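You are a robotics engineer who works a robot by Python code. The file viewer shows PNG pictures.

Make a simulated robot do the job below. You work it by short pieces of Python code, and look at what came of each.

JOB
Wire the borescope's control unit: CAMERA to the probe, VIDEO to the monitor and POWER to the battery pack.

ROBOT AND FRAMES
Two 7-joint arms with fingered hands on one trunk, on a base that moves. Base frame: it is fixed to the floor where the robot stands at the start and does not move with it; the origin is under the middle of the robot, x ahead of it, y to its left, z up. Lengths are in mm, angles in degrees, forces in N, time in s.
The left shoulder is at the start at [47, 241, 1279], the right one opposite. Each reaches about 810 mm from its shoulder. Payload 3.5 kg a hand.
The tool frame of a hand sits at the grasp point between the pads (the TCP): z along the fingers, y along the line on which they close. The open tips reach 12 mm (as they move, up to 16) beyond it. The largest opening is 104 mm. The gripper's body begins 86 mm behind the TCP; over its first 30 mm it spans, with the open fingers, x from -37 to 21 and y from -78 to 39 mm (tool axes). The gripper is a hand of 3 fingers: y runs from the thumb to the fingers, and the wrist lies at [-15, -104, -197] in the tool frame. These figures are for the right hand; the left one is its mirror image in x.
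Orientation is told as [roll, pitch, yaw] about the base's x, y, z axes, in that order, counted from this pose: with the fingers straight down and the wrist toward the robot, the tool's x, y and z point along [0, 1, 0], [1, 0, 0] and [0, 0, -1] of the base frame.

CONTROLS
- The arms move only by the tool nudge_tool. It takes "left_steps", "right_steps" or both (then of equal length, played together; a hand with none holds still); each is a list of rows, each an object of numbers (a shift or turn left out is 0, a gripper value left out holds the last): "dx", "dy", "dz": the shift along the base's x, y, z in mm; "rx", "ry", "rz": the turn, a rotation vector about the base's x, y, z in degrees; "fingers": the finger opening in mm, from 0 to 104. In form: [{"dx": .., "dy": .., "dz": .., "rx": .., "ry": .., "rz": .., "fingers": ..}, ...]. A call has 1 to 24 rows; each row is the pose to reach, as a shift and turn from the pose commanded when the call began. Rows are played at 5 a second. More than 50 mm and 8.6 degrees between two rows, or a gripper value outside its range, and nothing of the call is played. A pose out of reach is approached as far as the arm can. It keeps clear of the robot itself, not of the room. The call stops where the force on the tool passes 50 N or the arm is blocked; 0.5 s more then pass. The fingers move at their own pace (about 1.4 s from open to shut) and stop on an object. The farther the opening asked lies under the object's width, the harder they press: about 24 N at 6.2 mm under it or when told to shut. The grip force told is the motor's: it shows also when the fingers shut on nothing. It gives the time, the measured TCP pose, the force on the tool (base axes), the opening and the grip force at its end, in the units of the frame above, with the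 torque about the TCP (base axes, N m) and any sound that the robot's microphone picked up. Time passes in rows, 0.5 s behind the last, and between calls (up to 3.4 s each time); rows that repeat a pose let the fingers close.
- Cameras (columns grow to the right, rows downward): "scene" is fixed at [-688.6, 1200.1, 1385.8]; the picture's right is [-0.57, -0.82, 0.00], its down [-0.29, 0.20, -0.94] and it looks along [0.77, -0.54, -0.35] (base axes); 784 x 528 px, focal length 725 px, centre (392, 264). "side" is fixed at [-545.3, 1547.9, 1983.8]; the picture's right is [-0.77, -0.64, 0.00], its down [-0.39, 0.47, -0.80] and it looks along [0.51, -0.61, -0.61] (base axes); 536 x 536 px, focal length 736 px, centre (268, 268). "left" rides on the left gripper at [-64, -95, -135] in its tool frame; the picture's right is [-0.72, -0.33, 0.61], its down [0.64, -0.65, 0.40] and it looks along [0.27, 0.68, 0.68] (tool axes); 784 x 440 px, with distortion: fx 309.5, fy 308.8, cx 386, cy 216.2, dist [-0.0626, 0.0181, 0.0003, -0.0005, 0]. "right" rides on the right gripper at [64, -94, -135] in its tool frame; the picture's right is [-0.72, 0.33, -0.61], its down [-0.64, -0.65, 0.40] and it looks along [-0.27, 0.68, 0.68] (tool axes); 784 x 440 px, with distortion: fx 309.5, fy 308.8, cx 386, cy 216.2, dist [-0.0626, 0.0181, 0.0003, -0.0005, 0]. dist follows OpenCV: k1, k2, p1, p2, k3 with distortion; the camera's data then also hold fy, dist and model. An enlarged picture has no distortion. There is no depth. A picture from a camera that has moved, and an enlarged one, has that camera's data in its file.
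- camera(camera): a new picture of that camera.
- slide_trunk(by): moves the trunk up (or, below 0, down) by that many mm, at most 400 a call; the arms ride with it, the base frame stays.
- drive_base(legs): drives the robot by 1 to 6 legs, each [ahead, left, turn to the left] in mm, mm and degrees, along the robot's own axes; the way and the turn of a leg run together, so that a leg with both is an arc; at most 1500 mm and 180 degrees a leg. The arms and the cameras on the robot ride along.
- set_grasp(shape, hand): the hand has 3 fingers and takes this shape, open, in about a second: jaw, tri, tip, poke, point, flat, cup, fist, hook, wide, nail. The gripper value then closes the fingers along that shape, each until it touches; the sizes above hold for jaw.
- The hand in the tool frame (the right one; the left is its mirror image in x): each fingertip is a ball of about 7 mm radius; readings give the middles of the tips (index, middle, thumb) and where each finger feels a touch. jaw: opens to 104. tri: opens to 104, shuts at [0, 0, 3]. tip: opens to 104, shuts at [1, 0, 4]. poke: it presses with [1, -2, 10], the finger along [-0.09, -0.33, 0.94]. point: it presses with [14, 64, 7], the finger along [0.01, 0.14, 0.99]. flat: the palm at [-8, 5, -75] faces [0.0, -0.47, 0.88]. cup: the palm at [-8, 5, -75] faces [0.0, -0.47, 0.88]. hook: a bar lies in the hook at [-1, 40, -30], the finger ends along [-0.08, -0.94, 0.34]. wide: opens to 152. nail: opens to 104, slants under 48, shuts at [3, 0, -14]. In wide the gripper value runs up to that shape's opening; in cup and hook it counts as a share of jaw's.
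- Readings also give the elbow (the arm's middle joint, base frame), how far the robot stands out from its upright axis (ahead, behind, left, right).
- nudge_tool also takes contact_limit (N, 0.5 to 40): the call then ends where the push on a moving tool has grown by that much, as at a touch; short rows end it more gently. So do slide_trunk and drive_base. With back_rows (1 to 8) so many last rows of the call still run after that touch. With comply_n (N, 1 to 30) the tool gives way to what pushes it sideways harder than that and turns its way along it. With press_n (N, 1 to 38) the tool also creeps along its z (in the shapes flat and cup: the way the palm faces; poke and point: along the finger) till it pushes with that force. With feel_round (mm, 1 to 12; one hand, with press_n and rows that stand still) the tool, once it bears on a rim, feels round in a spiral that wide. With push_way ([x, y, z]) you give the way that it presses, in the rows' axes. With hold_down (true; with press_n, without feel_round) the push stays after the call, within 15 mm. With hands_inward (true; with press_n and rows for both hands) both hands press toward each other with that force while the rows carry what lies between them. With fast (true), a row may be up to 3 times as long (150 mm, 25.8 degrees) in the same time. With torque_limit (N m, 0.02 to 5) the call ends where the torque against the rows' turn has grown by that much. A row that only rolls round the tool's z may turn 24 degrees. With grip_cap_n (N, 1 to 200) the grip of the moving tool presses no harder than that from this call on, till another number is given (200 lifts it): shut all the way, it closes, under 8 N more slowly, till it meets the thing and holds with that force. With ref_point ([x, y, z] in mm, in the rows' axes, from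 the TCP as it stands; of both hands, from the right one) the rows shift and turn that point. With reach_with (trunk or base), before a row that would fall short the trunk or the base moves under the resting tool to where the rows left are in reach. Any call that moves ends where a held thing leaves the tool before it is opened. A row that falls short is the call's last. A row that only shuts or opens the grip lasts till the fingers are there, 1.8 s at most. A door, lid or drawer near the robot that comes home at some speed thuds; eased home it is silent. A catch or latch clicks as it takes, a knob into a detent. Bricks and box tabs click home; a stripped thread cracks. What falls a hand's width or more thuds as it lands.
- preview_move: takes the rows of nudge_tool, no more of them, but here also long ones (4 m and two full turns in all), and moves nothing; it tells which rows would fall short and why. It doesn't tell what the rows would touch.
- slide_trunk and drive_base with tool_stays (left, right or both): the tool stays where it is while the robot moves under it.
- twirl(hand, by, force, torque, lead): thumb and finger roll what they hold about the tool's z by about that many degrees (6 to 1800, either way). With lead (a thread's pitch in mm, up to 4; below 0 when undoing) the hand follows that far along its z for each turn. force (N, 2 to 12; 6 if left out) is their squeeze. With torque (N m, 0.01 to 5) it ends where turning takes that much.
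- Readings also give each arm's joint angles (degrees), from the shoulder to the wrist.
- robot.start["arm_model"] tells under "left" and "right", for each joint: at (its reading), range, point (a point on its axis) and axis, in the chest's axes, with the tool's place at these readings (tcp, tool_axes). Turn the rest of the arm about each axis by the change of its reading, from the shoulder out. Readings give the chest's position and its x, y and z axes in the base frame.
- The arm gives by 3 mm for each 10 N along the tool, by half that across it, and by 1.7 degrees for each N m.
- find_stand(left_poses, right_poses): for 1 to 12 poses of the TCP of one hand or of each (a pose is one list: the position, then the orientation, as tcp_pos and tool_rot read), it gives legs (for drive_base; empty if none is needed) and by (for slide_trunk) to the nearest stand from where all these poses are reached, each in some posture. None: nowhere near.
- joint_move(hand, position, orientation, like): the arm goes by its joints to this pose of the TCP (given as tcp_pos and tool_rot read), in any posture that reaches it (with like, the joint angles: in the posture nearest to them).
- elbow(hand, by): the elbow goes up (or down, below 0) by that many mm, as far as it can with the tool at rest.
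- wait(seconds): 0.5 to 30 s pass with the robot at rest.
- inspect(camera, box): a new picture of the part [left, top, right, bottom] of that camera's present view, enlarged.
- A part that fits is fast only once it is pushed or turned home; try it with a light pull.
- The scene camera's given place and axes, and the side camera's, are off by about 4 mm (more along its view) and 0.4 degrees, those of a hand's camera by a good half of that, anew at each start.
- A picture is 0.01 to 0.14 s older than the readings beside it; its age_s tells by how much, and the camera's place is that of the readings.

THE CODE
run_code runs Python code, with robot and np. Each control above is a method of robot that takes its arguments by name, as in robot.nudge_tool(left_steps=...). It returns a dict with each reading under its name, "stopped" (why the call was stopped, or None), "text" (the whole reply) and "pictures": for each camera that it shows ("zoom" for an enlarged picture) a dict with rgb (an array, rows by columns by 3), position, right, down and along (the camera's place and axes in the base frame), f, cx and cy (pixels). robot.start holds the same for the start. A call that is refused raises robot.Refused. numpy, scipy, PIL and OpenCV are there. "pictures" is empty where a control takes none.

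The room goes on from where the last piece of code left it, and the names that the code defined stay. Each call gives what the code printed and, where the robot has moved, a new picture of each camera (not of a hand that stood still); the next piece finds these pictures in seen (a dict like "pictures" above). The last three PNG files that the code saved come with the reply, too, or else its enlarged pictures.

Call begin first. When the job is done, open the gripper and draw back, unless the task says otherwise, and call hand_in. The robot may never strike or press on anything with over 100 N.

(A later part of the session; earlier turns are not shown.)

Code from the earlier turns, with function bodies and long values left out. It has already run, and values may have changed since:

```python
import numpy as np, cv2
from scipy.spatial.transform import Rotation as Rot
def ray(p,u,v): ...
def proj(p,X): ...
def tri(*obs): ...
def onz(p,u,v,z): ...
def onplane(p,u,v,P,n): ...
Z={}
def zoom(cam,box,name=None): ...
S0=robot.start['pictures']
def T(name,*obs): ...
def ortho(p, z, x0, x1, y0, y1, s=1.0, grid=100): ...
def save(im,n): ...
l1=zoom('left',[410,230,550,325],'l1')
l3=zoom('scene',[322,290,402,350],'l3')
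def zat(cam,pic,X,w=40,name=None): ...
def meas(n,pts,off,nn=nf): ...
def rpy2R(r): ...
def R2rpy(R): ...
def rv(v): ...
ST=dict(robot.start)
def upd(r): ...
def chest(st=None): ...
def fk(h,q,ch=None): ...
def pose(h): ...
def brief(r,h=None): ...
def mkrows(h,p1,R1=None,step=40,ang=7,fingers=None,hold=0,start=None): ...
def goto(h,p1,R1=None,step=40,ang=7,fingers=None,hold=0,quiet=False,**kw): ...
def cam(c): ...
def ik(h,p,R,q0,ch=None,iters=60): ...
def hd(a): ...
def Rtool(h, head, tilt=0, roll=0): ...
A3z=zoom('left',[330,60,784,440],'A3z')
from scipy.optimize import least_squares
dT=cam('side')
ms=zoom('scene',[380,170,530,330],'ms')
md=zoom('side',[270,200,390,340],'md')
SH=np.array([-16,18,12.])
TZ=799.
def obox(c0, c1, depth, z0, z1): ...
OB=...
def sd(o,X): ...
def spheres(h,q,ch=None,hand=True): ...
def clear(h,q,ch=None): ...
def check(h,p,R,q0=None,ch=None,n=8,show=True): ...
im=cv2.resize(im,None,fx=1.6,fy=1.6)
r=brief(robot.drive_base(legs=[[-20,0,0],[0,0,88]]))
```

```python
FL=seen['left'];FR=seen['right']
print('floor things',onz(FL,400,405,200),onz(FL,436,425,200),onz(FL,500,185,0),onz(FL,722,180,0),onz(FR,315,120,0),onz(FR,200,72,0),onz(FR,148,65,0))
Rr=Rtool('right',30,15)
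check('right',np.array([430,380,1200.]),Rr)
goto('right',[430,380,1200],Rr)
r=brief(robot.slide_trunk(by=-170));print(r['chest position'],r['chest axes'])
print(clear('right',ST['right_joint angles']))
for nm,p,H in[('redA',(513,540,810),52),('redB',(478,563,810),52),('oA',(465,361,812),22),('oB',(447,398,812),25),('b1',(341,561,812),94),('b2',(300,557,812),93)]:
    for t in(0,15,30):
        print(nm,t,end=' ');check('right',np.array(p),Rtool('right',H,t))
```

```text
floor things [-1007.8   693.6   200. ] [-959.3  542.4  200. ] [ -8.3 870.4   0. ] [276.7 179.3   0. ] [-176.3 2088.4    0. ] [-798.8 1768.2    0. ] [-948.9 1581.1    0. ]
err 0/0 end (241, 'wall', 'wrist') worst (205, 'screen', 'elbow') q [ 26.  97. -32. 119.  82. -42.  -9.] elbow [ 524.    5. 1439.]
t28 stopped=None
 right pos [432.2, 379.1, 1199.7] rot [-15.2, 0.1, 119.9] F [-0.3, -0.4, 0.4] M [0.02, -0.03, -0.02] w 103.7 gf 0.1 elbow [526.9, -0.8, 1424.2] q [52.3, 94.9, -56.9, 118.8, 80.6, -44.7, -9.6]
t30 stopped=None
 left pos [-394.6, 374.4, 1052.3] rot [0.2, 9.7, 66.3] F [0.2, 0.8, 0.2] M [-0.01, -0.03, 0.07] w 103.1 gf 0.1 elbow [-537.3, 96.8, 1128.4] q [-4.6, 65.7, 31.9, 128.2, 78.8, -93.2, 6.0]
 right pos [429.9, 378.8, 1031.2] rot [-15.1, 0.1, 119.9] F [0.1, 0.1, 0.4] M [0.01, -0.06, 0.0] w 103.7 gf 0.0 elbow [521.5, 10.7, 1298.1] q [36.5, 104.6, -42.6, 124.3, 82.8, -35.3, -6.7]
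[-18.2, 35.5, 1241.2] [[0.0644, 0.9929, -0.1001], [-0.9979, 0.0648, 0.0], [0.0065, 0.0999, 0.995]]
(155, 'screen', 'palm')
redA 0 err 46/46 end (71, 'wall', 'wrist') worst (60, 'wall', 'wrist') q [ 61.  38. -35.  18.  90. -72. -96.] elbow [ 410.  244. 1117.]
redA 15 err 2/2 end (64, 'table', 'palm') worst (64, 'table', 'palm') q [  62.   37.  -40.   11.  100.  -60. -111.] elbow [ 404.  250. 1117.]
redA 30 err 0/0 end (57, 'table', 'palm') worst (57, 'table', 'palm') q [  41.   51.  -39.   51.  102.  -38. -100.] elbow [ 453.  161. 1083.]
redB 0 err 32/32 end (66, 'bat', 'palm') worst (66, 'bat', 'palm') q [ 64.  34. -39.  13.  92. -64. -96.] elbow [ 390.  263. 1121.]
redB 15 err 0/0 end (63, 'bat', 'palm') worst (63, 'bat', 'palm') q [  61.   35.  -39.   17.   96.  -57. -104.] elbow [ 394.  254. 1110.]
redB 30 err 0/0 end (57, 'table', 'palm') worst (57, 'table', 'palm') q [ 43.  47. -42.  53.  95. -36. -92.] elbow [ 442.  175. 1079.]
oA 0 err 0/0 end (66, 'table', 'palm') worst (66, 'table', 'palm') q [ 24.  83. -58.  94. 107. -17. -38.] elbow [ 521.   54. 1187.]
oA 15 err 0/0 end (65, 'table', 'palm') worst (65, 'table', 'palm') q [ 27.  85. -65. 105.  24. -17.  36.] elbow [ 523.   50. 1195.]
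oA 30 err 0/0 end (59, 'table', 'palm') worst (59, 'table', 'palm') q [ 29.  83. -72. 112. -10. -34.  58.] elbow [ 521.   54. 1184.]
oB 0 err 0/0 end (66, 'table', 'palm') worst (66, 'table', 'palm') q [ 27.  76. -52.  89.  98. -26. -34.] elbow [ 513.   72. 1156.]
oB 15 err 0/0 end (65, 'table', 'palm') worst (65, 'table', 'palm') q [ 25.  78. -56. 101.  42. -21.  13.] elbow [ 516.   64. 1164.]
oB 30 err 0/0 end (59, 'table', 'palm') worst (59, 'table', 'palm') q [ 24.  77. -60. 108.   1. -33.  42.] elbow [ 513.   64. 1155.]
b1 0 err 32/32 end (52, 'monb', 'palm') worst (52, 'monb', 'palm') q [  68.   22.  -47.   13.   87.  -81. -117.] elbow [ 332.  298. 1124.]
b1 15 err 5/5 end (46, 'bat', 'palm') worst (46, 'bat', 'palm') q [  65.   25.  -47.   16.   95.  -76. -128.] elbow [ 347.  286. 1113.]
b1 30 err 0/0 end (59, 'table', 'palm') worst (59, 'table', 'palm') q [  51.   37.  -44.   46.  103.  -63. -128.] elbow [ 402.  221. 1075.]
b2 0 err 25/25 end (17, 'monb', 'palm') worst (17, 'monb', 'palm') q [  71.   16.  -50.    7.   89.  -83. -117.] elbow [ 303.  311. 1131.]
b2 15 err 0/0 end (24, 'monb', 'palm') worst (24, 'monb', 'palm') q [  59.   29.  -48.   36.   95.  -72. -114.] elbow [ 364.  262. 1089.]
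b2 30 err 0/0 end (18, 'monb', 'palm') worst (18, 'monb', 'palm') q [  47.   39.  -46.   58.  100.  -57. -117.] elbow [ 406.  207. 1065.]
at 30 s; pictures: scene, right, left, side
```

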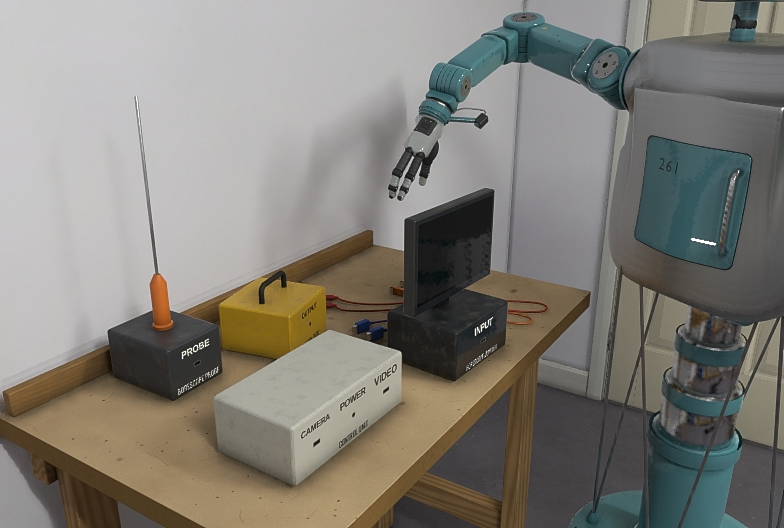

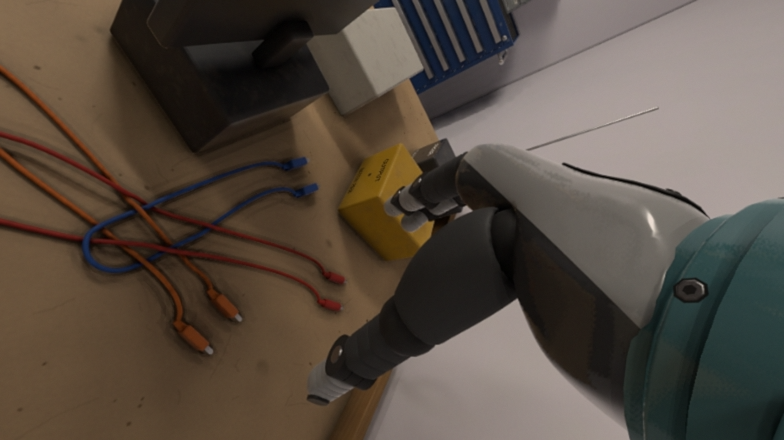

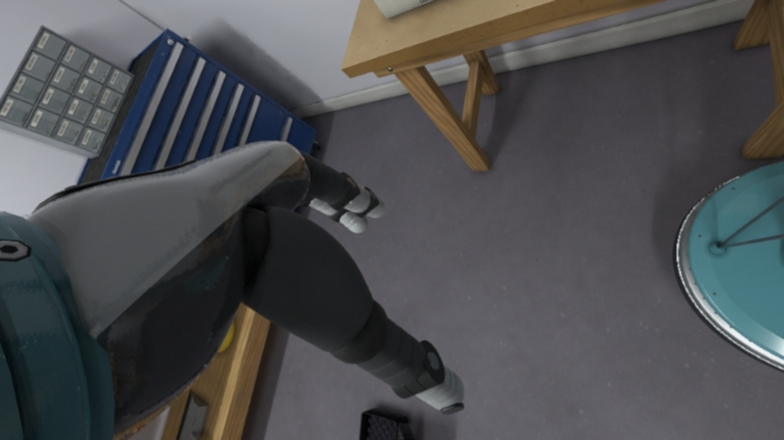

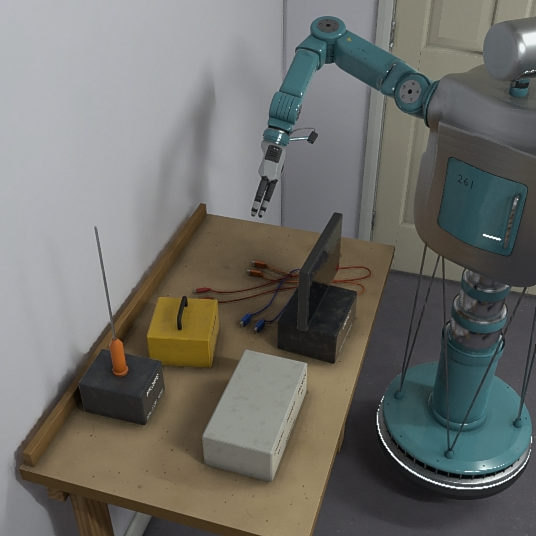

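```python
B1=zoom('right',[0,90,460,380],'B1')
save(ortho(B1,803,150,620,100,660,1.8,50),'o_B1')
upd(robot.set_grasp(shape='tip',hand='right'))
Rr=Rtool('right',30,0)
goto('right',[520,430,900],Rr,fingers=0,hold=5)
print(ST['right_fingertips'])
goto('right',[520,430,830],Rr)
r=goto('right',[520,430,798],Rr,step=3,contact_limit=2.5)
print(r['text'])
```

```text
t34 stopped=None
 right pos [518.1, 432.2, 902.6] rot [0.1, -0.3, 120.3] F [0.0, 0.3, 0.1] M [-0.04, -0.02, -0.05] w 34.5 gf 0.1 elbow [517.1, 84.4, 1169.5] q [36.1, 76.2, -42.9, 75.5, 111.4, -49.4, -53.5]
[[0.2, 20.1, 4.5], [-9.8, -4.3, -46.3], [-0.4, -30.6, 2.9]]
t36 stopped=None
 right pos [521.2, 429.0, 830.7] rot [-0.2, 0.2, 119.6] F [-0.4, 0.0, -1.1] M [0.0, -0.02, -0.02] w 0.1 gf 24.0 elbow [501.4, 100.5, 1128.7] q [32.4, 68.0, -43.0, 65.9, 111.3, -45.7, -61.6]
t38 stopped=stopped in row 8 (right hand): the force on the tool changed by as much as was asked; the commanded pose now lies on the row's line, as far along as the tool got
 right pos [522.5, 429.4, 811.7] rot [0.1, 0.1, 119.9] F [-0.1, 0.2, 1.0] M [-0.04, 0.03, -0.02] w 0.1 gf 24.3 elbow [496.3, 107.4, 1119.3] q [32.2, 64.9, -42.2, 61.4, 111.6, -46.3, -65.3]
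t: 38.0
left_tcp_pos: [-393.8, 374.9, 1051.2]
left_tool_rot: [0.1, 9.7, 66.3]
left_wrist_force: [0.2, 0.6, 0.8]
left_moment: [0.01, 0.01, -0.03]
left_width: 103.1
left_gripper_force: 0.2
left_shape: jaw
left_fingertips: [[-6.2, 57.0, 2.9], [11.1, 58.7, 3.8], [-0.2, -60.0, 1.6]]
left_joint angles: [-4.6, 65.8, 31.8, 128.2, 78.7, -93.1, 6.0]
left_elbow: [-537.3, 96.8, 1128.4]
right_tcp_pos: [522.5, 429.4, 811.7]
right_tool_rot: [0.1, 0.1, 119.9]
right_wrist_force: [-0.1, 0.2, 1.0]
right_moment: [-0.04, 0.03, -0.02]
right_width: 0.1
right_gripper_force: 24.3
right_shape: tip
right_fingertips: [[1.8, 1.1, 3.3], [-9.8, -1.9, -59.3], [-2.1, -4.7, 2.3]]
right_joint angles: [32.2, 64.9, -42.2, 61.4, 111.6, -46.3, -65.3]
right_elbow: [496.3, 107.4, 1119.3]
right joints allow a turn about the tool's z of: [20.0, -30.0]
trunk travel left (down, up): [-336.0, 418.0]
robot x, y, heading: [-16.5, -0.1, 86.4]
stands out: [510.0, 240.0, 594.0, 642.0]
chest position: [-18.4, 35.9, 1241.0]
chest axes: [[0.0644, 0.9928, -0.1005], [-0.9979, 0.0648, -0.0001], [0.0064, 0.1003, 0.9949]]
stopped in row 8 (right hand): the force on the tool changed by as much as was asked; the commanded pose now lies on the row's line, as far along as the tool got
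at 38 s; pictures: scene, right, side, o_B1.png
```

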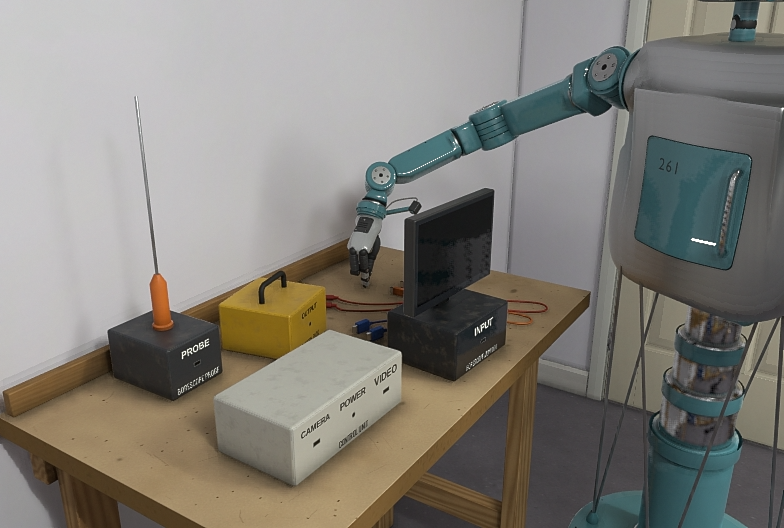

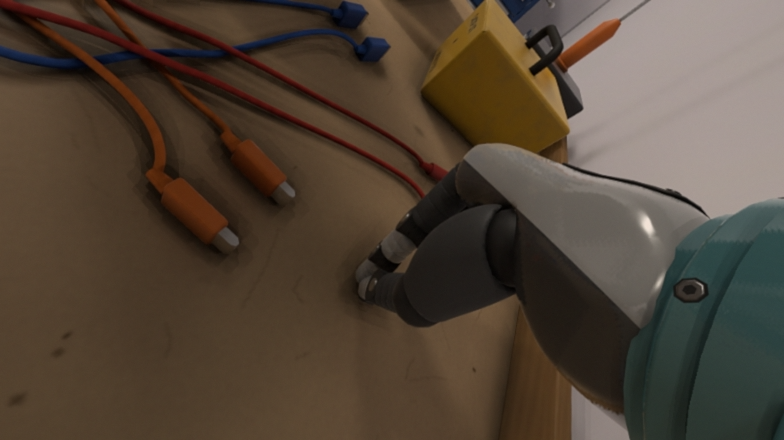

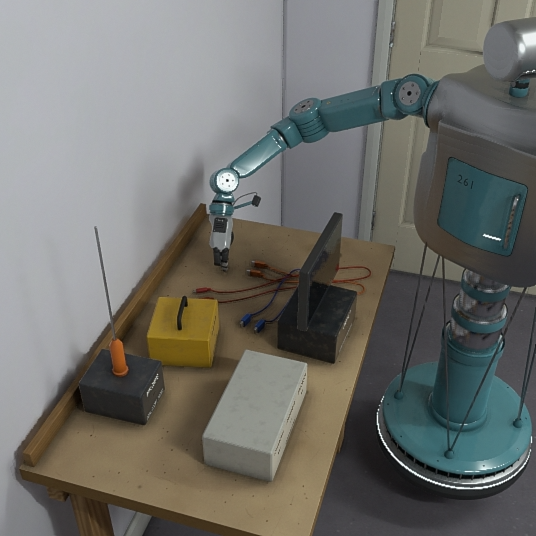

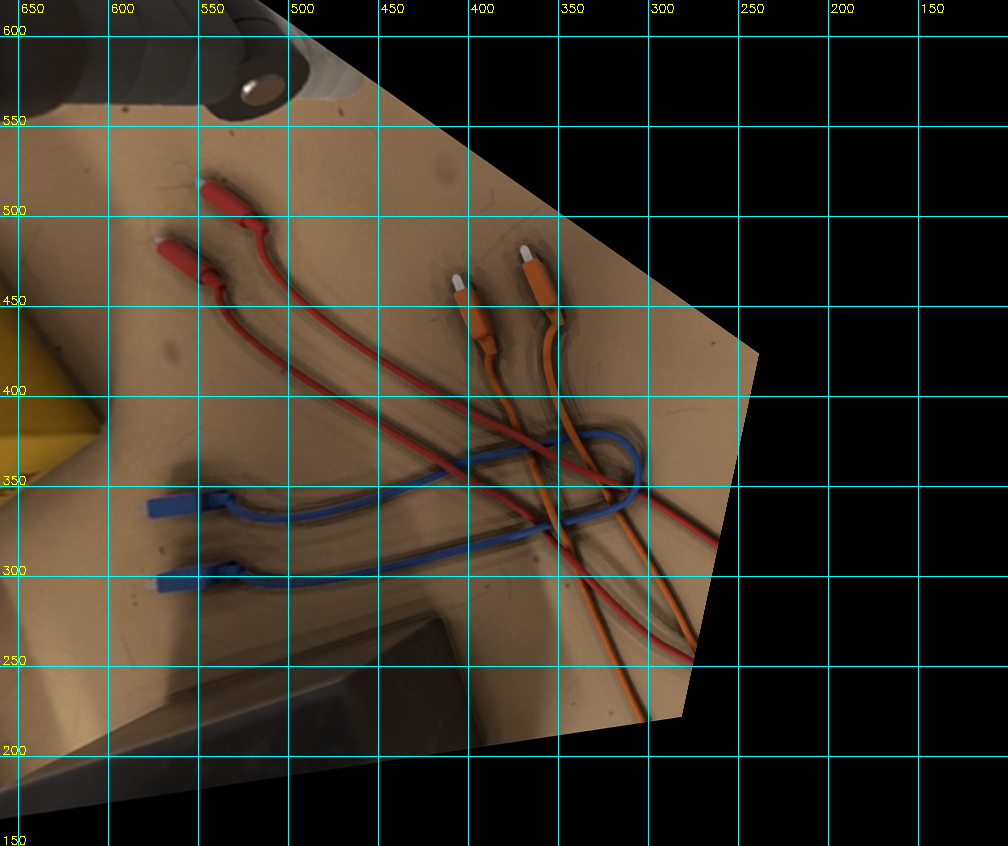

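```python
TZ=801.
C1=zoom('right',[130,130,330,270],'C1')
goto('right',[520,430,850],Rr,fingers=30,quiet=True)
C2=zoom('right',[130,110,330,250],'C2')
C3=zat('scene',S0['scene'],np.array([455,385,810])-SH,60,'C3')
```

```text
at 39 s; pictures: scene, right, side, 073_zoom.png, 075_zoom.png, 076_zoom.png
```

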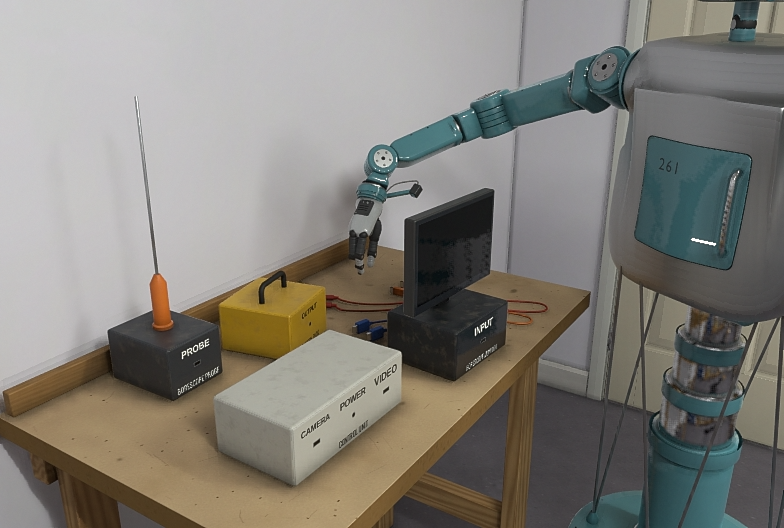

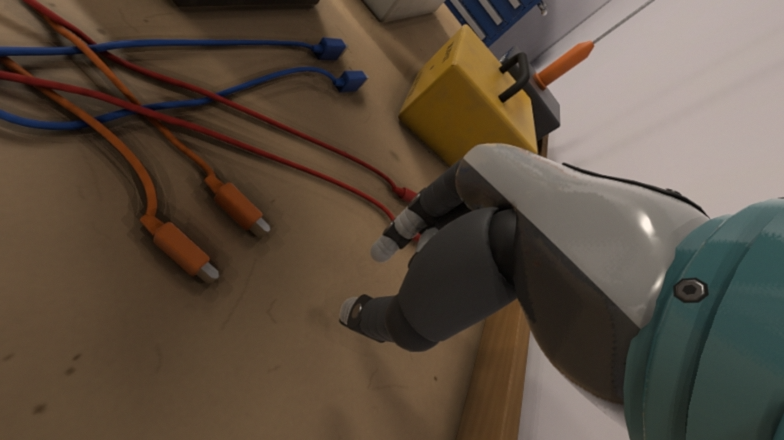

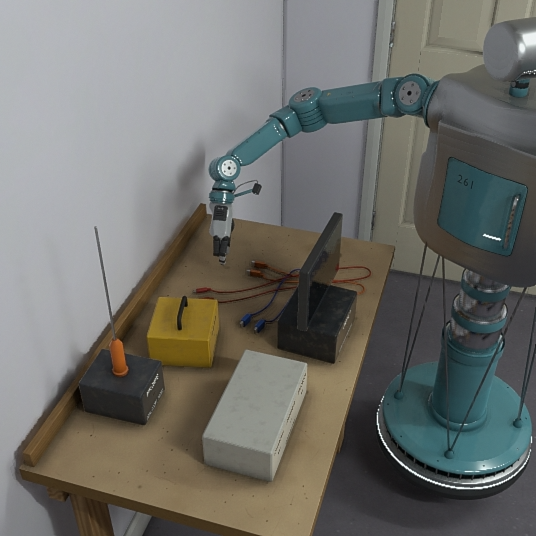

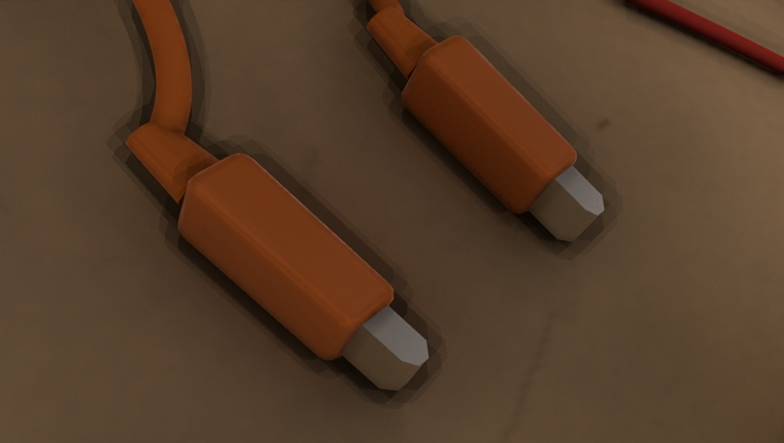

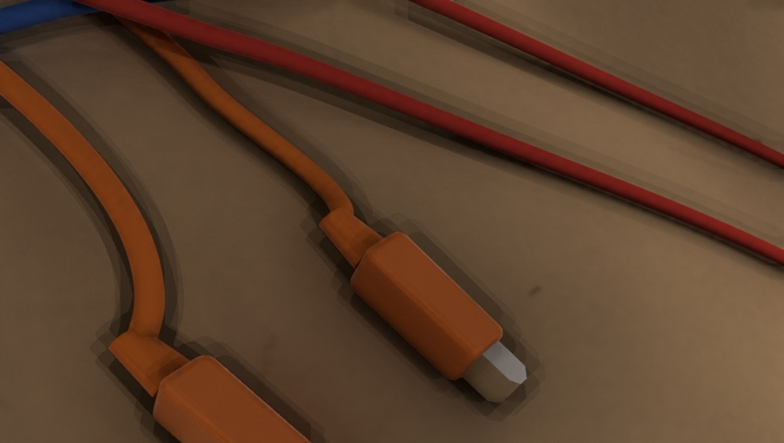

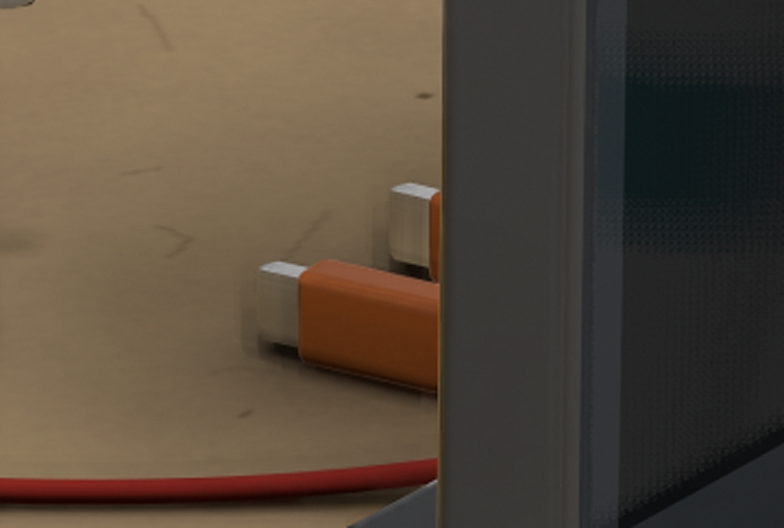

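```python
def orth_at(p,c,z,half=35,s=8):
    return ortho(p,z,c[0]-half,c[0]+half,c[1]-half,c[1]+half,s,10)
save(np.hstack([orth_at(C1,(462,360),817),orth_at(C1,(462,360),815)]),'m1')
for nm,pic,pts,Pp,n in[('orange B',C3,[(258,267),(258,338),(301,272),(301,358)],np.array([460,405,810])-SH,hd(115)),('blue',l3,[(308,320),(308,381),(352,311),(352,373),(358,302),(358,386),(458,265),(458,350)],np.array([336,575,810])-SH,hd(4))]:
    Q=np.array([onplane(pic,u,v,Pp,n) for u,v in pts]);print(nm);print(Q)
save(np.hstack([orth_at(l1,(505,535),806.5),orth_at(A3z,(320,555),811)]),'m2')
```

```text
orange B
[[478.5 388.2 800. ]
 [478.5 388.2 787.5]
 [471.2 384.8 800.7]
 [471.2 384.8 785.6]]
blue
[[351.7 560.7 805.1]
 [351.7 561.  790.9]
 [352.5 549.2 803.7]
 [352.5 549.5 789.3]
 [352.7 547.6 805.3]
 [352.6 548.  785.7]
 [354.5 521.  806.1]
 [354.5 521.3 786.1]]
at 39 s; pictures: m1.png, m2.png
```

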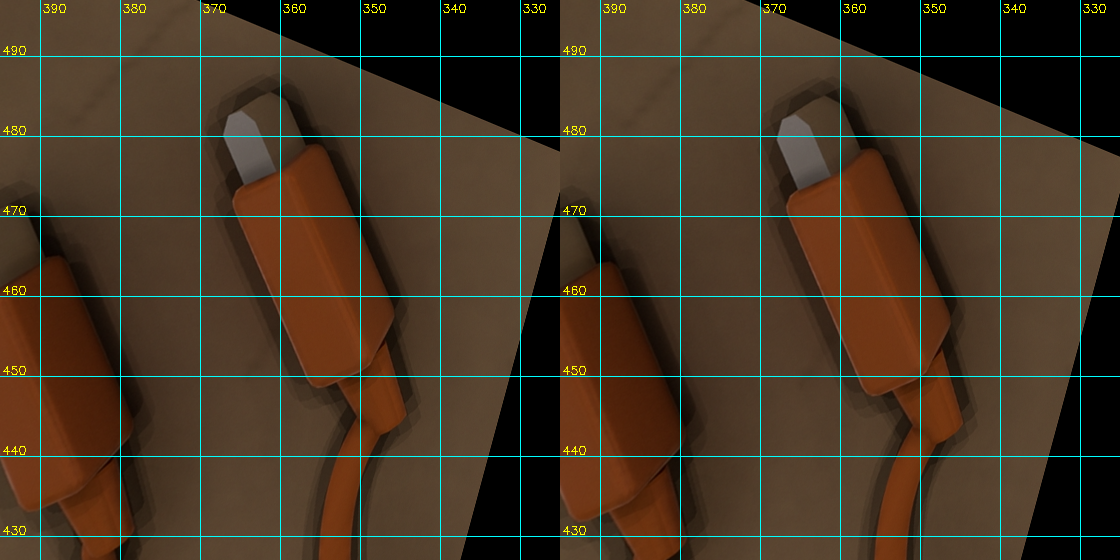

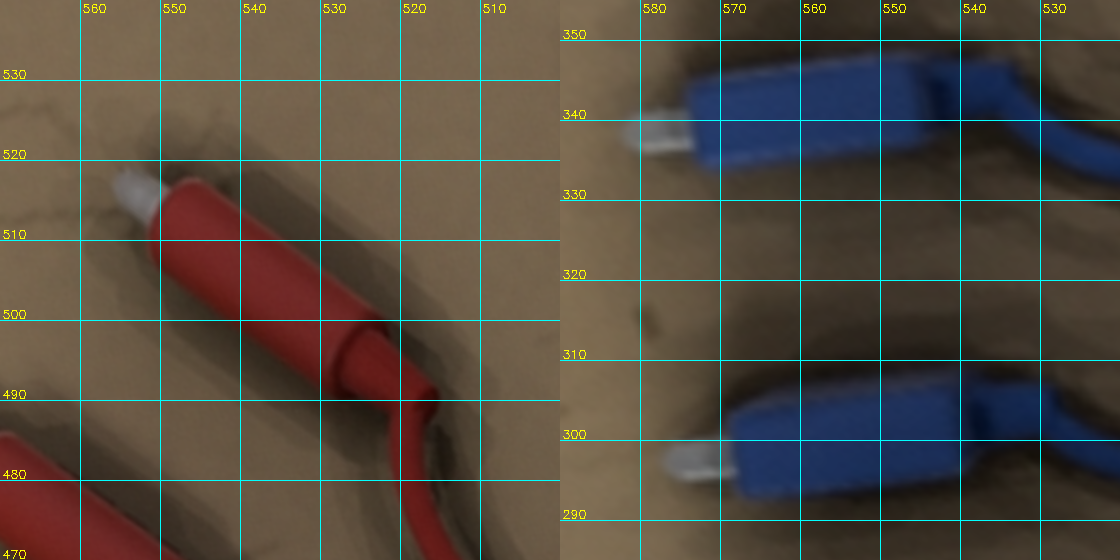

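```python
def fine(h,p,R,n=3,tol=0.7,**kw):
    for i in range(n):
        p0,Rc=pose(h)
        if np.linalg.norm(p0-p)<tol and np.degrees(Rot.from_matrix(R@Rc.T).magnitude())<0.5:break
        d=np.array(p)-p0
        goto(h,p0+d*0.7,rv(0.7*Rot.from_matrix(R@Rc.T).as_rotvec(degrees=True))@Rc,quiet=True,**kw)
    return pose(h)[0]
def tips(h):
    p,R=pose(h);return p+np.array(ST[h+'_fingertips'])@R.T
def zpt(c,X,w=130,name=None):
    ref=cam(c);u,v=proj(ref,X);H,W=ref['rgb'].shape[:2];h_=w*H/W
    u=np.clip(u,w/2,W-w/2);v=np.clip(v,h_/2,H-h_/2)
    return zoom(c,[u-w/2,v-h_/2,u+w/2,v+h_/2],name)
def circ(im,p,X,r,col=(0,255,0)):
    uv=proj(p,X);d=(np.array(X)-p['position'])@p['along'];cv2.circle(im,(int(uv[0]),int(uv[1])),int(p['f']*r/d),col,1,cv2.LINE_AA);cv2.circle(im,(int(uv[0]),int(uv[1])),2,col,-1)
DIM={'o':(26,16,8,12,4.5),'b':(26,20,10,14,4.5),'r':(26,10,10,5.5,5.5)}
def wire(im,p,kind,c,Rp,col=(0,255,0)):
    # c body centre; Rp columns: axis, wide, thin
    L,W,H,w,hh=DIM[kind]
    def line(a,b_):
        uv=proj(p,np.array([c+Rp@a,c+Rp@b_]));cv2.line(im,tuple(int(x*8) for x in uv[0]),tuple(int(x*8) for x in uv[1]),col,1,cv2.LINE_AA,3)
    for x0,x1,a,b_ in((-L/2,L/2,W/2,H/2),(L/2,L/2+9,w/2,hh/2)):
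        if kind=='r':ring=[(a*np.cos(t),a*np.sin(t)) for t in np.linspace(0,2*np.pi,17)[:-1]]
        else:ring=[(a,b_),(-a,b_),(-a,-b_),(a,-b_)]
        for i,(y,z) in enumerate(ring):
            y2,z2=ring[(i+1)%len(ring)]
            line(np.array([x0,y,z]),np.array([x0,y2,z2]));line(np.array([x1,y,z]),np.array([x1,y2,z2]))
            if kind!='r':line(np.array([x0,y,z]),np.array([x1,y,z]))
    if kind=='r':line(np.array([-L/2-10,0,0]),np.array([L/2+9,0,0]))
def Rplug(head,roll=0,pitch=0):
    return Rot.from_euler('ZYX',[head,-pitch,roll],degrees=True).as_matrix()
Rg=Rtool('right',54,25)
check('right',np.array([504,535,850.]),Rg)
goto('right',[504,535,850],Rg,fingers=30);print(fine('right',np.array([504,535,845.]),Rg))
D1=zpt('right',[504,535,825],200);im=D1['rgb'].copy()
for t in tips('right')[[0,2]]:circ(im,D1,t,7)
wire(im,D1,'r',np.array([504,535,806.]),Rplug(54));save(im,'d1');save(orth_at(D1,(495,540),806,50,6),'d2')
```

```text
err 0/0 end (99, 'table', 'palm') worst (98, 'wall', 'wrist') q [ 44.  55. -41.  57. 101. -46. -91.] elbow [ 469.  158. 1105.]
t41 stopped=None
 right pos [505.7, 533.7, 849.0] rot [-25.0, 0.2, 144.2] F [0.0, 0.9, 1.4] M [0.0, 0.02, 0.0] w 29.8 gf 0.0 elbow [467.5, 158.8, 1103.4] q [43.4, 54.8, -39.9, 56.7, 99.7, -46.5, -91.7]
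[502.4 537.  846.9]
at 43 s; pictures: scene, right, side, d1.png, d2.png
```

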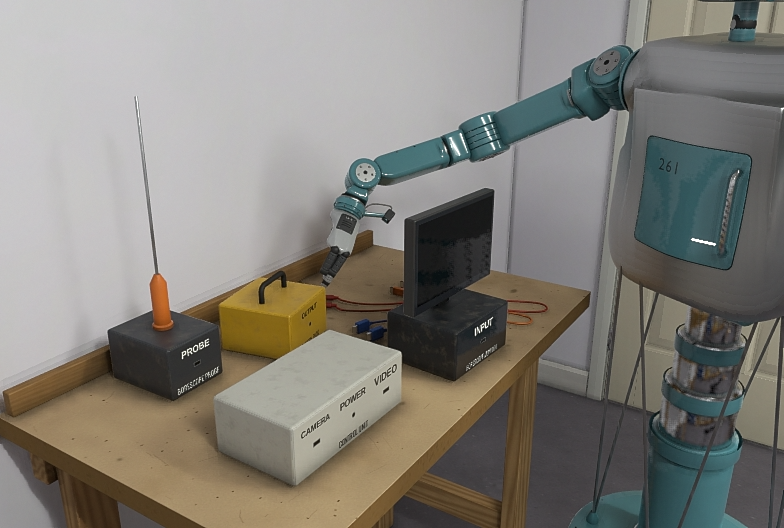

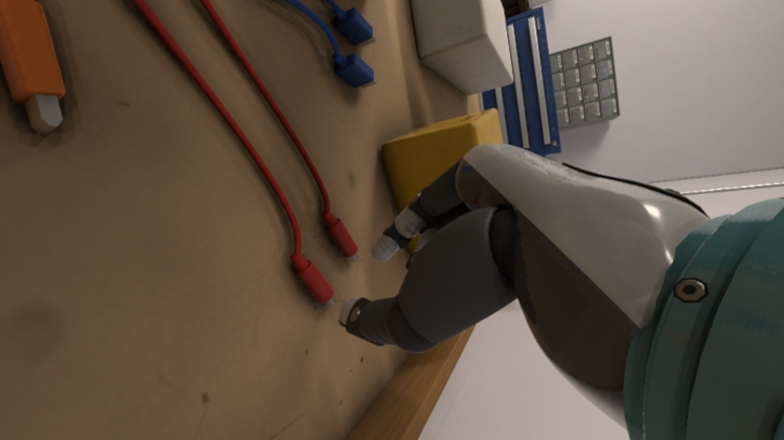

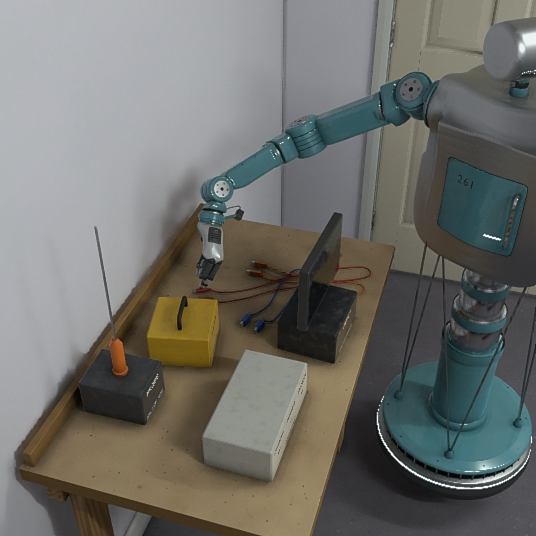

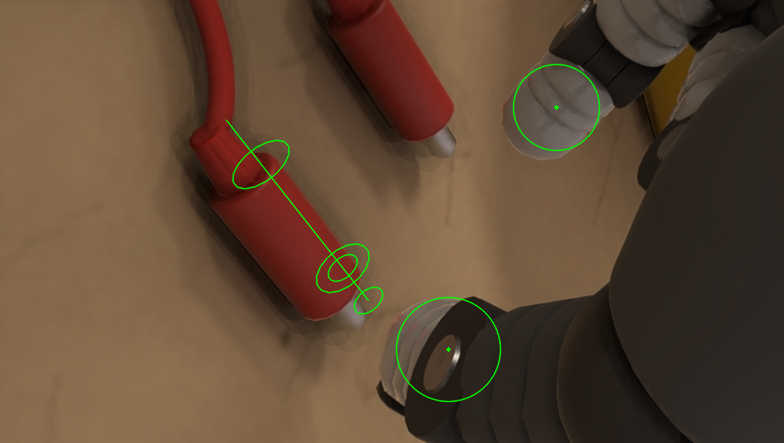

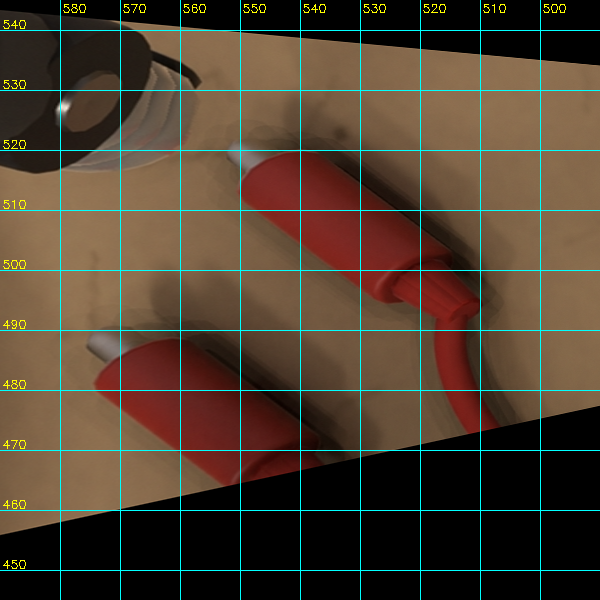

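```python
EST={}
def reset(h=None):
    for hh in([h] if h else['left','right']):
        p,R=pose(hh);EST[hh]=[p,R,1.0]
def fuse(h,q=0.08):
    p,R,v=EST[h];v+=q;K=v/(v+1);pm,Rm=pose(h)
    if np.linalg.norm(pm-p)>5: print('  [est jump',h,pm-p,']');K=1;v=1e9
    EST[h]=[p+K*(pm-p),rv(K*Rot.from_matrix(Rm@R.T).as_rotvec(degrees=True))@R,v/(v+1)]
def est(h): return EST[h][0].copy(),EST[h][1].copy()
def play(h,rows,**kw):
    r=upd(robot.nudge_tool(**{h+'_steps':rows},**kw))
    special=any(k in kw for k in('press_n','comply_n','feel_round','ref_point','reach_with'))
    if r['stopped'] or special: reset(h)
    else:
        l=rows[-1];EST[h][0]=EST[h][0]+np.array([l.get(k,0) for k in('dx','dy','dz')]);EST[h][1]=rv([l.get(k,0) for k in('rx','ry','rz')])@EST[h][1];fuse(h)
    return r
def goto(h,p1,R1=None,step=40,ang=7,fingers=None,hold=0,quiet=False,**kw):
    for it in range(8):
        rows=mkrows(h,p1,R1,step,ang,fingers,hold,start=est(h))
        r=play(h,rows[:24],**kw)
        if len(rows)<=24 or r['stopped']:break
    if not quiet or r['stopped']: brief(r,h)
    return r
def rel(h,d,w=(0,0,0),**kw):
    p,R=est(h);return goto(h,p+np.array(d,float),rv(w)@R,**kw)
def grip(h,w,n=1,**kw):
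    r=play(h,[{'fingers':float(w)}]*n,**kw);return r
MOUNT={'left':np.zeros(6),'right':np.zeros(6)}
def fix(p,h):
    # re-express a hand picture with the filtered pose and mount correction
    if h not in('left','right'):return p
    q=dict(p);pm,Rm=pose(h);pe,Re=est(h)
    A=np.array([p['right'],p['down'],p['along']]).T
    ct=Rm.T@(p['position']-pm);At=Rm.T@A
    q['raw']=(ct,At,pe,Re,h)
    return remount(q)
def remount(q):
    ct,At,pe,Re,h=q['raw'];m=MOUNT[h]
    A=Re@rv(m[3:])@At;q['position']=pe+Re@(ct+m[:3]);q['right'],q['down'],q['along']=A.T
    return q
def cam(c): return fix(robot.camera(camera=c)['pictures'][c],c)
def zoom(c,box,name=None):
    p=fix(robot.inspect(camera=c,box=[int(round(b)) for b in box])['pictures']['zoom'],c)
    if name:Z[name]=p
    return p
def tips(h):
    p,R=est(h);return p+np.array(ST[h+'_fingertips'])@R.T
reset()
VIEWS=[]
for p,H,t,ro in[((500,480,900),54,10,0),((520,400,880),40,0,10),((560,380,900),20,0,15),((540,330,880),0,0,20),((560,340,940),30,-10,25),((520,300,860),50,10,15),((540,360,870),80,10,20),((500,380,930),70,0,0),((560,420,860),30,15,0)]:
    R=Rtool('right',H,t,-ro)
    check('right',np.array(p,float),R)
```

```text
err 0/0 end (85, 'wall', 'wrist') worst (85, 'wall', 'wrist') q [ 46.  63. -40.  64. 104. -63. -79.] elbow [ 492.  138. 1137.]
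err 0/0 end (99, 'wall', 'wrist') worst (99, 'wall', 'wrist') q [ 38.  74. -44.  75. 102. -59. -56.] elbow [ 512.   94. 1164.]
err 0/0 end (91, 'wall', 'wrist') worst (91, 'wall', 'wrist') q [ 38.  80. -45.  78.  97. -57. -34.] elbow [ 520.   77. 1189.]
err 0/0 end (127, 'table', 'palm') worst (102, 'table', 'palm') q [ 30.  89. -50.  93.  88. -47.  -0.] elbow [ 526.   49. 1223.]
err 0/0 end (70, 'wall', 'wrist') worst (70, 'wall', 'wrist') q [ 48.  79. -47.  72.  98. -80. -40.] elbow [ 519.   90. 1193.]
err 0/0 end (110, 'table', 'palm') worst (98, 'table', 'palm') q [ 15.  96. -49. 100. 111. -31. -68.] elbow [ 527.   38. 1255.]
err 0/0 end (116, 'wall', 'wrist') worst (99, 'table', 'palm') q [ 33.  79. -45.  82. 101. -63. -96.] elbow [ 519.   75. 1181.]
err 0/0 end (73, 'wall', 'wrist') worst (73, 'wall', 'wrist') q [ 40.  74. -38.  70. 116. -80. -89.] elbow [ 513.   97. 1169.]
err 0/0 end (105, 'wall', 'wrist') worst (98, 'table', 'palm') q [ 22.  78. -39.  79. 107. -30. -60.] elbow [ 518.   65. 1171.]
at 43 s; pictures: none, as the robot has not moved
```

```python
for p,H,t,ro in[((500,480,900),54,10,0),((520,400,880),40,0,10),((560,380,900),20,0,15),((540,330,880),5,0,20),((560,340,940),30,-5,25),((520,300,860),50,10,15),((540,360,870),80,10,20),((500,380,930),70,0,0),((560,420,860),30,15,0)]:
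    R=Rtool('right',H,t,-ro)
    r=goto('right',p,R,quiet=True)
    print(np.array(r['right_tcp_pos'])-p, Rot.from_matrix(pose('right')[1]@R.T).as_rotvec(degrees=True).round(2))
    VIEWS.append([zoom('right',[0,0,392,220]),zoom('right',[0,220,392,440])])
def orth2(v,z=TZ,s=2.0):
    a_=[ortho(p,z,300,720,120,620,s,0) for p in v];m=a_[0].sum(2)>0
    out=a_[1].copy();out[m]=a_[0][m];return out
os_=[cv2.resize(orth2(v),None,fx=.45,fy=.45,interpolation=cv2.INTER_AREA) for v in VIEWS]
save(np.vstack([np.hstack(os_[i*3:i*3+3]) for i in range(3)]),'views')
```

```text
[ 1.7 -2.1 -1.2] [0.2 0.1 0.1]
[ 3.4 -1.3 -0.6] [ 0.1 -0.1  0. ]
[-0.5 -0.6 -1.6] [0.2 0.3 0.1]
[-1.4 -0.6  1.3] [-0.1  0.1  0.2]
[-0.2 -2.5  0.2] [0.1 0.1 0.1]
[-1.5  1.3  0.8] [-0.1  0.2 -0.1]
[-0.6  1.9  0.6] [ 0.2 -0.2  0.2]
[-1.1  2.4 -0.1] [ 0.1  0.1 -0.1]
[ 0.9  0.6 -1.7] [-0.1  0.2  0.1]
at 55 s; pictures: scene, right, side, views.png
```

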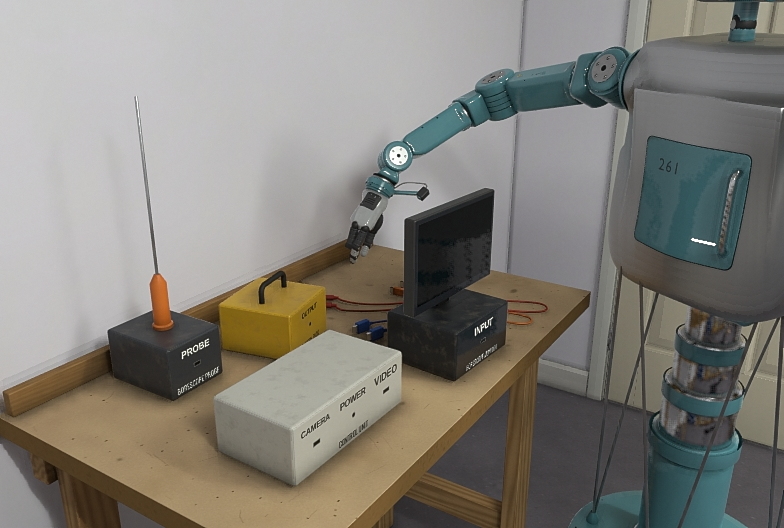

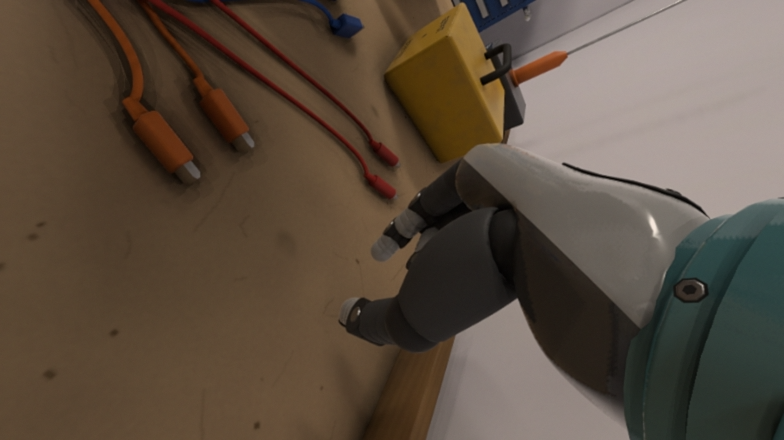

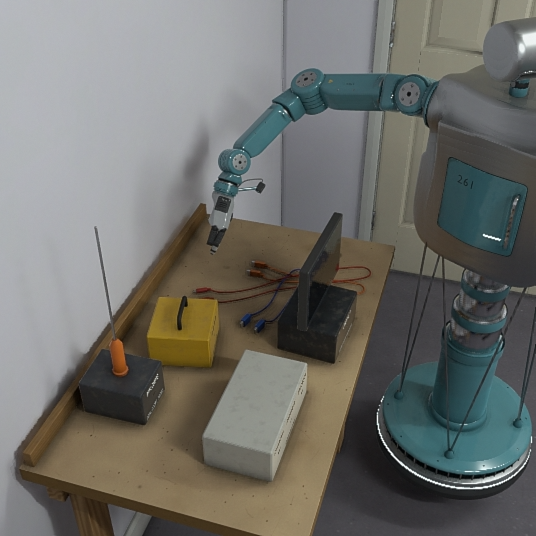

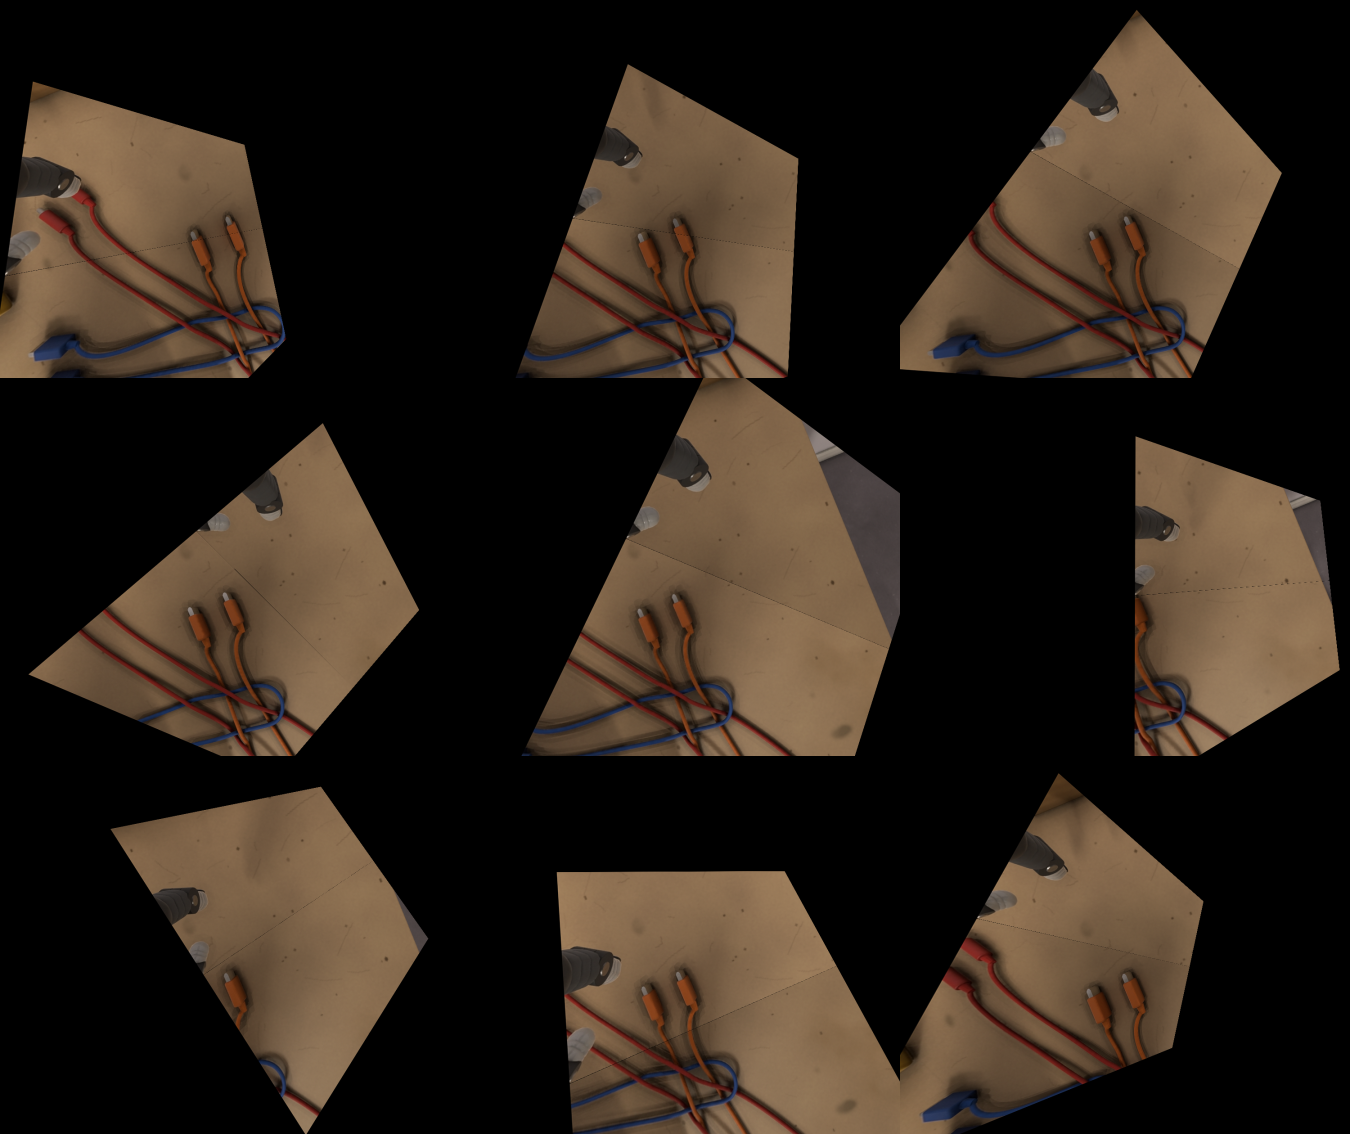

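```python
from scipy import ndimage as ndi
def dots(p,z=None,box=(150,720,100,660),s=3.0,thr=0.07):
    z=TZ if z is None else z
    o=ortho(p,z,*box,s,0).astype(np.float32);g=o.sum(2)
    valid=(g>60)&(o[...,0]>o[...,2]*1.25)&(o[...,0]<o[...,1]*1.55)&(o[...,1]>o[...,2]*1.1)
    valid=ndi.binary_erosion(ndi.binary_closing(valid,iterations=4),iterations=16)
    bg=cv2.GaussianBlur(g,(0,0),9);d=(bg-cv2.GaussianBlur(g,(0,0),2))/(bg+1)
    mx=(d==ndi.maximum_filter(d,9))&(d>thr)&valid;out=[]
    for i,j in zip(*np.nonzero(mx)):
        w=np.clip(d[i-6:i+7,j-6:j+7]-d[i,j]*0.4,0,None)
        if w.shape!=(13,13) or max(w[0].max(),w[-1].max(),w[:,0].max(),w[:,-1].max())>0.25*w.max():continue
        ii,jj=ndi.center_of_mass(w);X=np.array([box[1]-(i-6+ii)/s,box[3]-(j-6+jj)/s,z]);out.append((X,proj(p,X)))
    return out
obs=[]
for vi,v in enumerate(VIEWS):
    for p in v:
        for X,uv in dots(p):obs.append((vi,p,X,uv))
XY=np.array([o[2][:2] for o in obs])
from scipy.cluster.hierarchy import fcluster,linkage
lab=fcluster(linkage(XY,'average'),4.5,'distance');good=[l for l in set(lab) if (lab==l).sum()>=3 and len({obs[i][0] for i in np.nonzero(lab==l)[0]})==(lab==l).sum()]
ob=[(o[0],o[1],good.index(l),o[3]) for o,l in zip(obs,lab) if l in good];X0=np.array([XY[lab==l].mean(0) for l in good])
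print(len(good),len(ob),np.bincount([o[0] for o in ob]))
CM=[((500,480,900)),(520,400,880),(560,380,900),(540,330,880),(560,340,940),(520,300,860),(540,360,870),(500,380,930),(560,420,860)]
RD=np.array([[1.7,-2.1,-1.2],[3.4,-1.3,-.6],[-.5,-.6,-1.6],[-1.4,-.6,1.3],[-.2,-2.5,.2],[-1.5,1.3,.8],[-.6,1.9,.6],[-1.1,2.4,-.1],[.9,.6,-1.7]])
nv=len(VIEWS)
def res(x):
    m=x[:6];z=x[6];dv=x[7:7+6*nv].reshape(nv,6);XX=x[7+6*nv:].reshape(-1,2);out=[]
    for vi,p,k,uv in ob:
        ct,At,pe,Re,h=p['raw'];Re=rv(dv[vi,3:])@Re;A=Re@rv(m[3:])@At;c=pe+dv[vi,:3]+Re@(ct+m[:3])
        y=(np.r_[XX[k],z]-c)@A;out+=list((np.array([p['cx']+p['f']*y[0]/y[2],p['cy']+p.get('fy',p['f'])*y[1]/y[2]])-uv)/0.6)
    return np.r_[out,m[:3]/2.5,m[3:]/0.25,(z-801)/1,(dv[:,:3]/1.0).ravel(),(dv[:,3:]/0.15).ravel()]
sol=least_squares(res,np.r_[np.zeros(6),801,np.zeros(6*nv),X0.ravel()],loss='soft_l1')
np.set_printoptions(precision=2)
print('mount',sol.x[:6],'z',sol.x[6],'rms',np.sqrt(np.mean(sol.fun[:2*len(ob)]**2))*0.6)
dv=sol.x[7:7+6*nv].reshape(nv,6)
for i in range(nv):print(VIEWS[i][0]['raw'][2]+dv[i,:3]-CM[i],RD[i],dv[i,3:])
DOTS=sol.x[7+6*nv:].reshape(-1,2)
```

```text
23 92 [ 3 12 13 15 14 10 12  9  4]
mount [-1.58 -0.44 -2.1   0.28 -0.22  0.02] z 800.2827877339447 rms 1.4725719456412416
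[ 1.33 -2.42  0.18] [ 1.7 -2.1 -1.2] [-0.08  0.06  0.06]
[ 3.44 -1.8  -0.56] [ 3.4 -1.3 -0.6] [-0.01 -0.07 -0.05]
[-0.16  0.04 -0.61] [-0.5 -0.6 -1.6] [ 0.12  0.03 -0.02]
[-0.69  0.64  0.65] [-1.4 -0.6  1.3] [-0.06 -0.09  0.05]
[-0.3  -2.93  0.59] [-0.2 -2.5  0.2] [-0.05  0.03  0.05]
[-0.77  0.93  1.21] [-1.5  1.3  0.8] [ 0.05 -0.02 -0.16]
[-0.29  0.6  -0.23] [-0.6  1.9  0.6] [ 0.01 -0.08  0.31]
[-2.31  0.99 -0.62] [-1.1  2.4 -0.1] [ 0.    0.   -0.04]
[ 0.98  1.05 -0.63] [ 0.9  0.6 -1.7] [-0.02  0.07 -0.02]
at 55 s; pictures: none, as the robot has not moved
```

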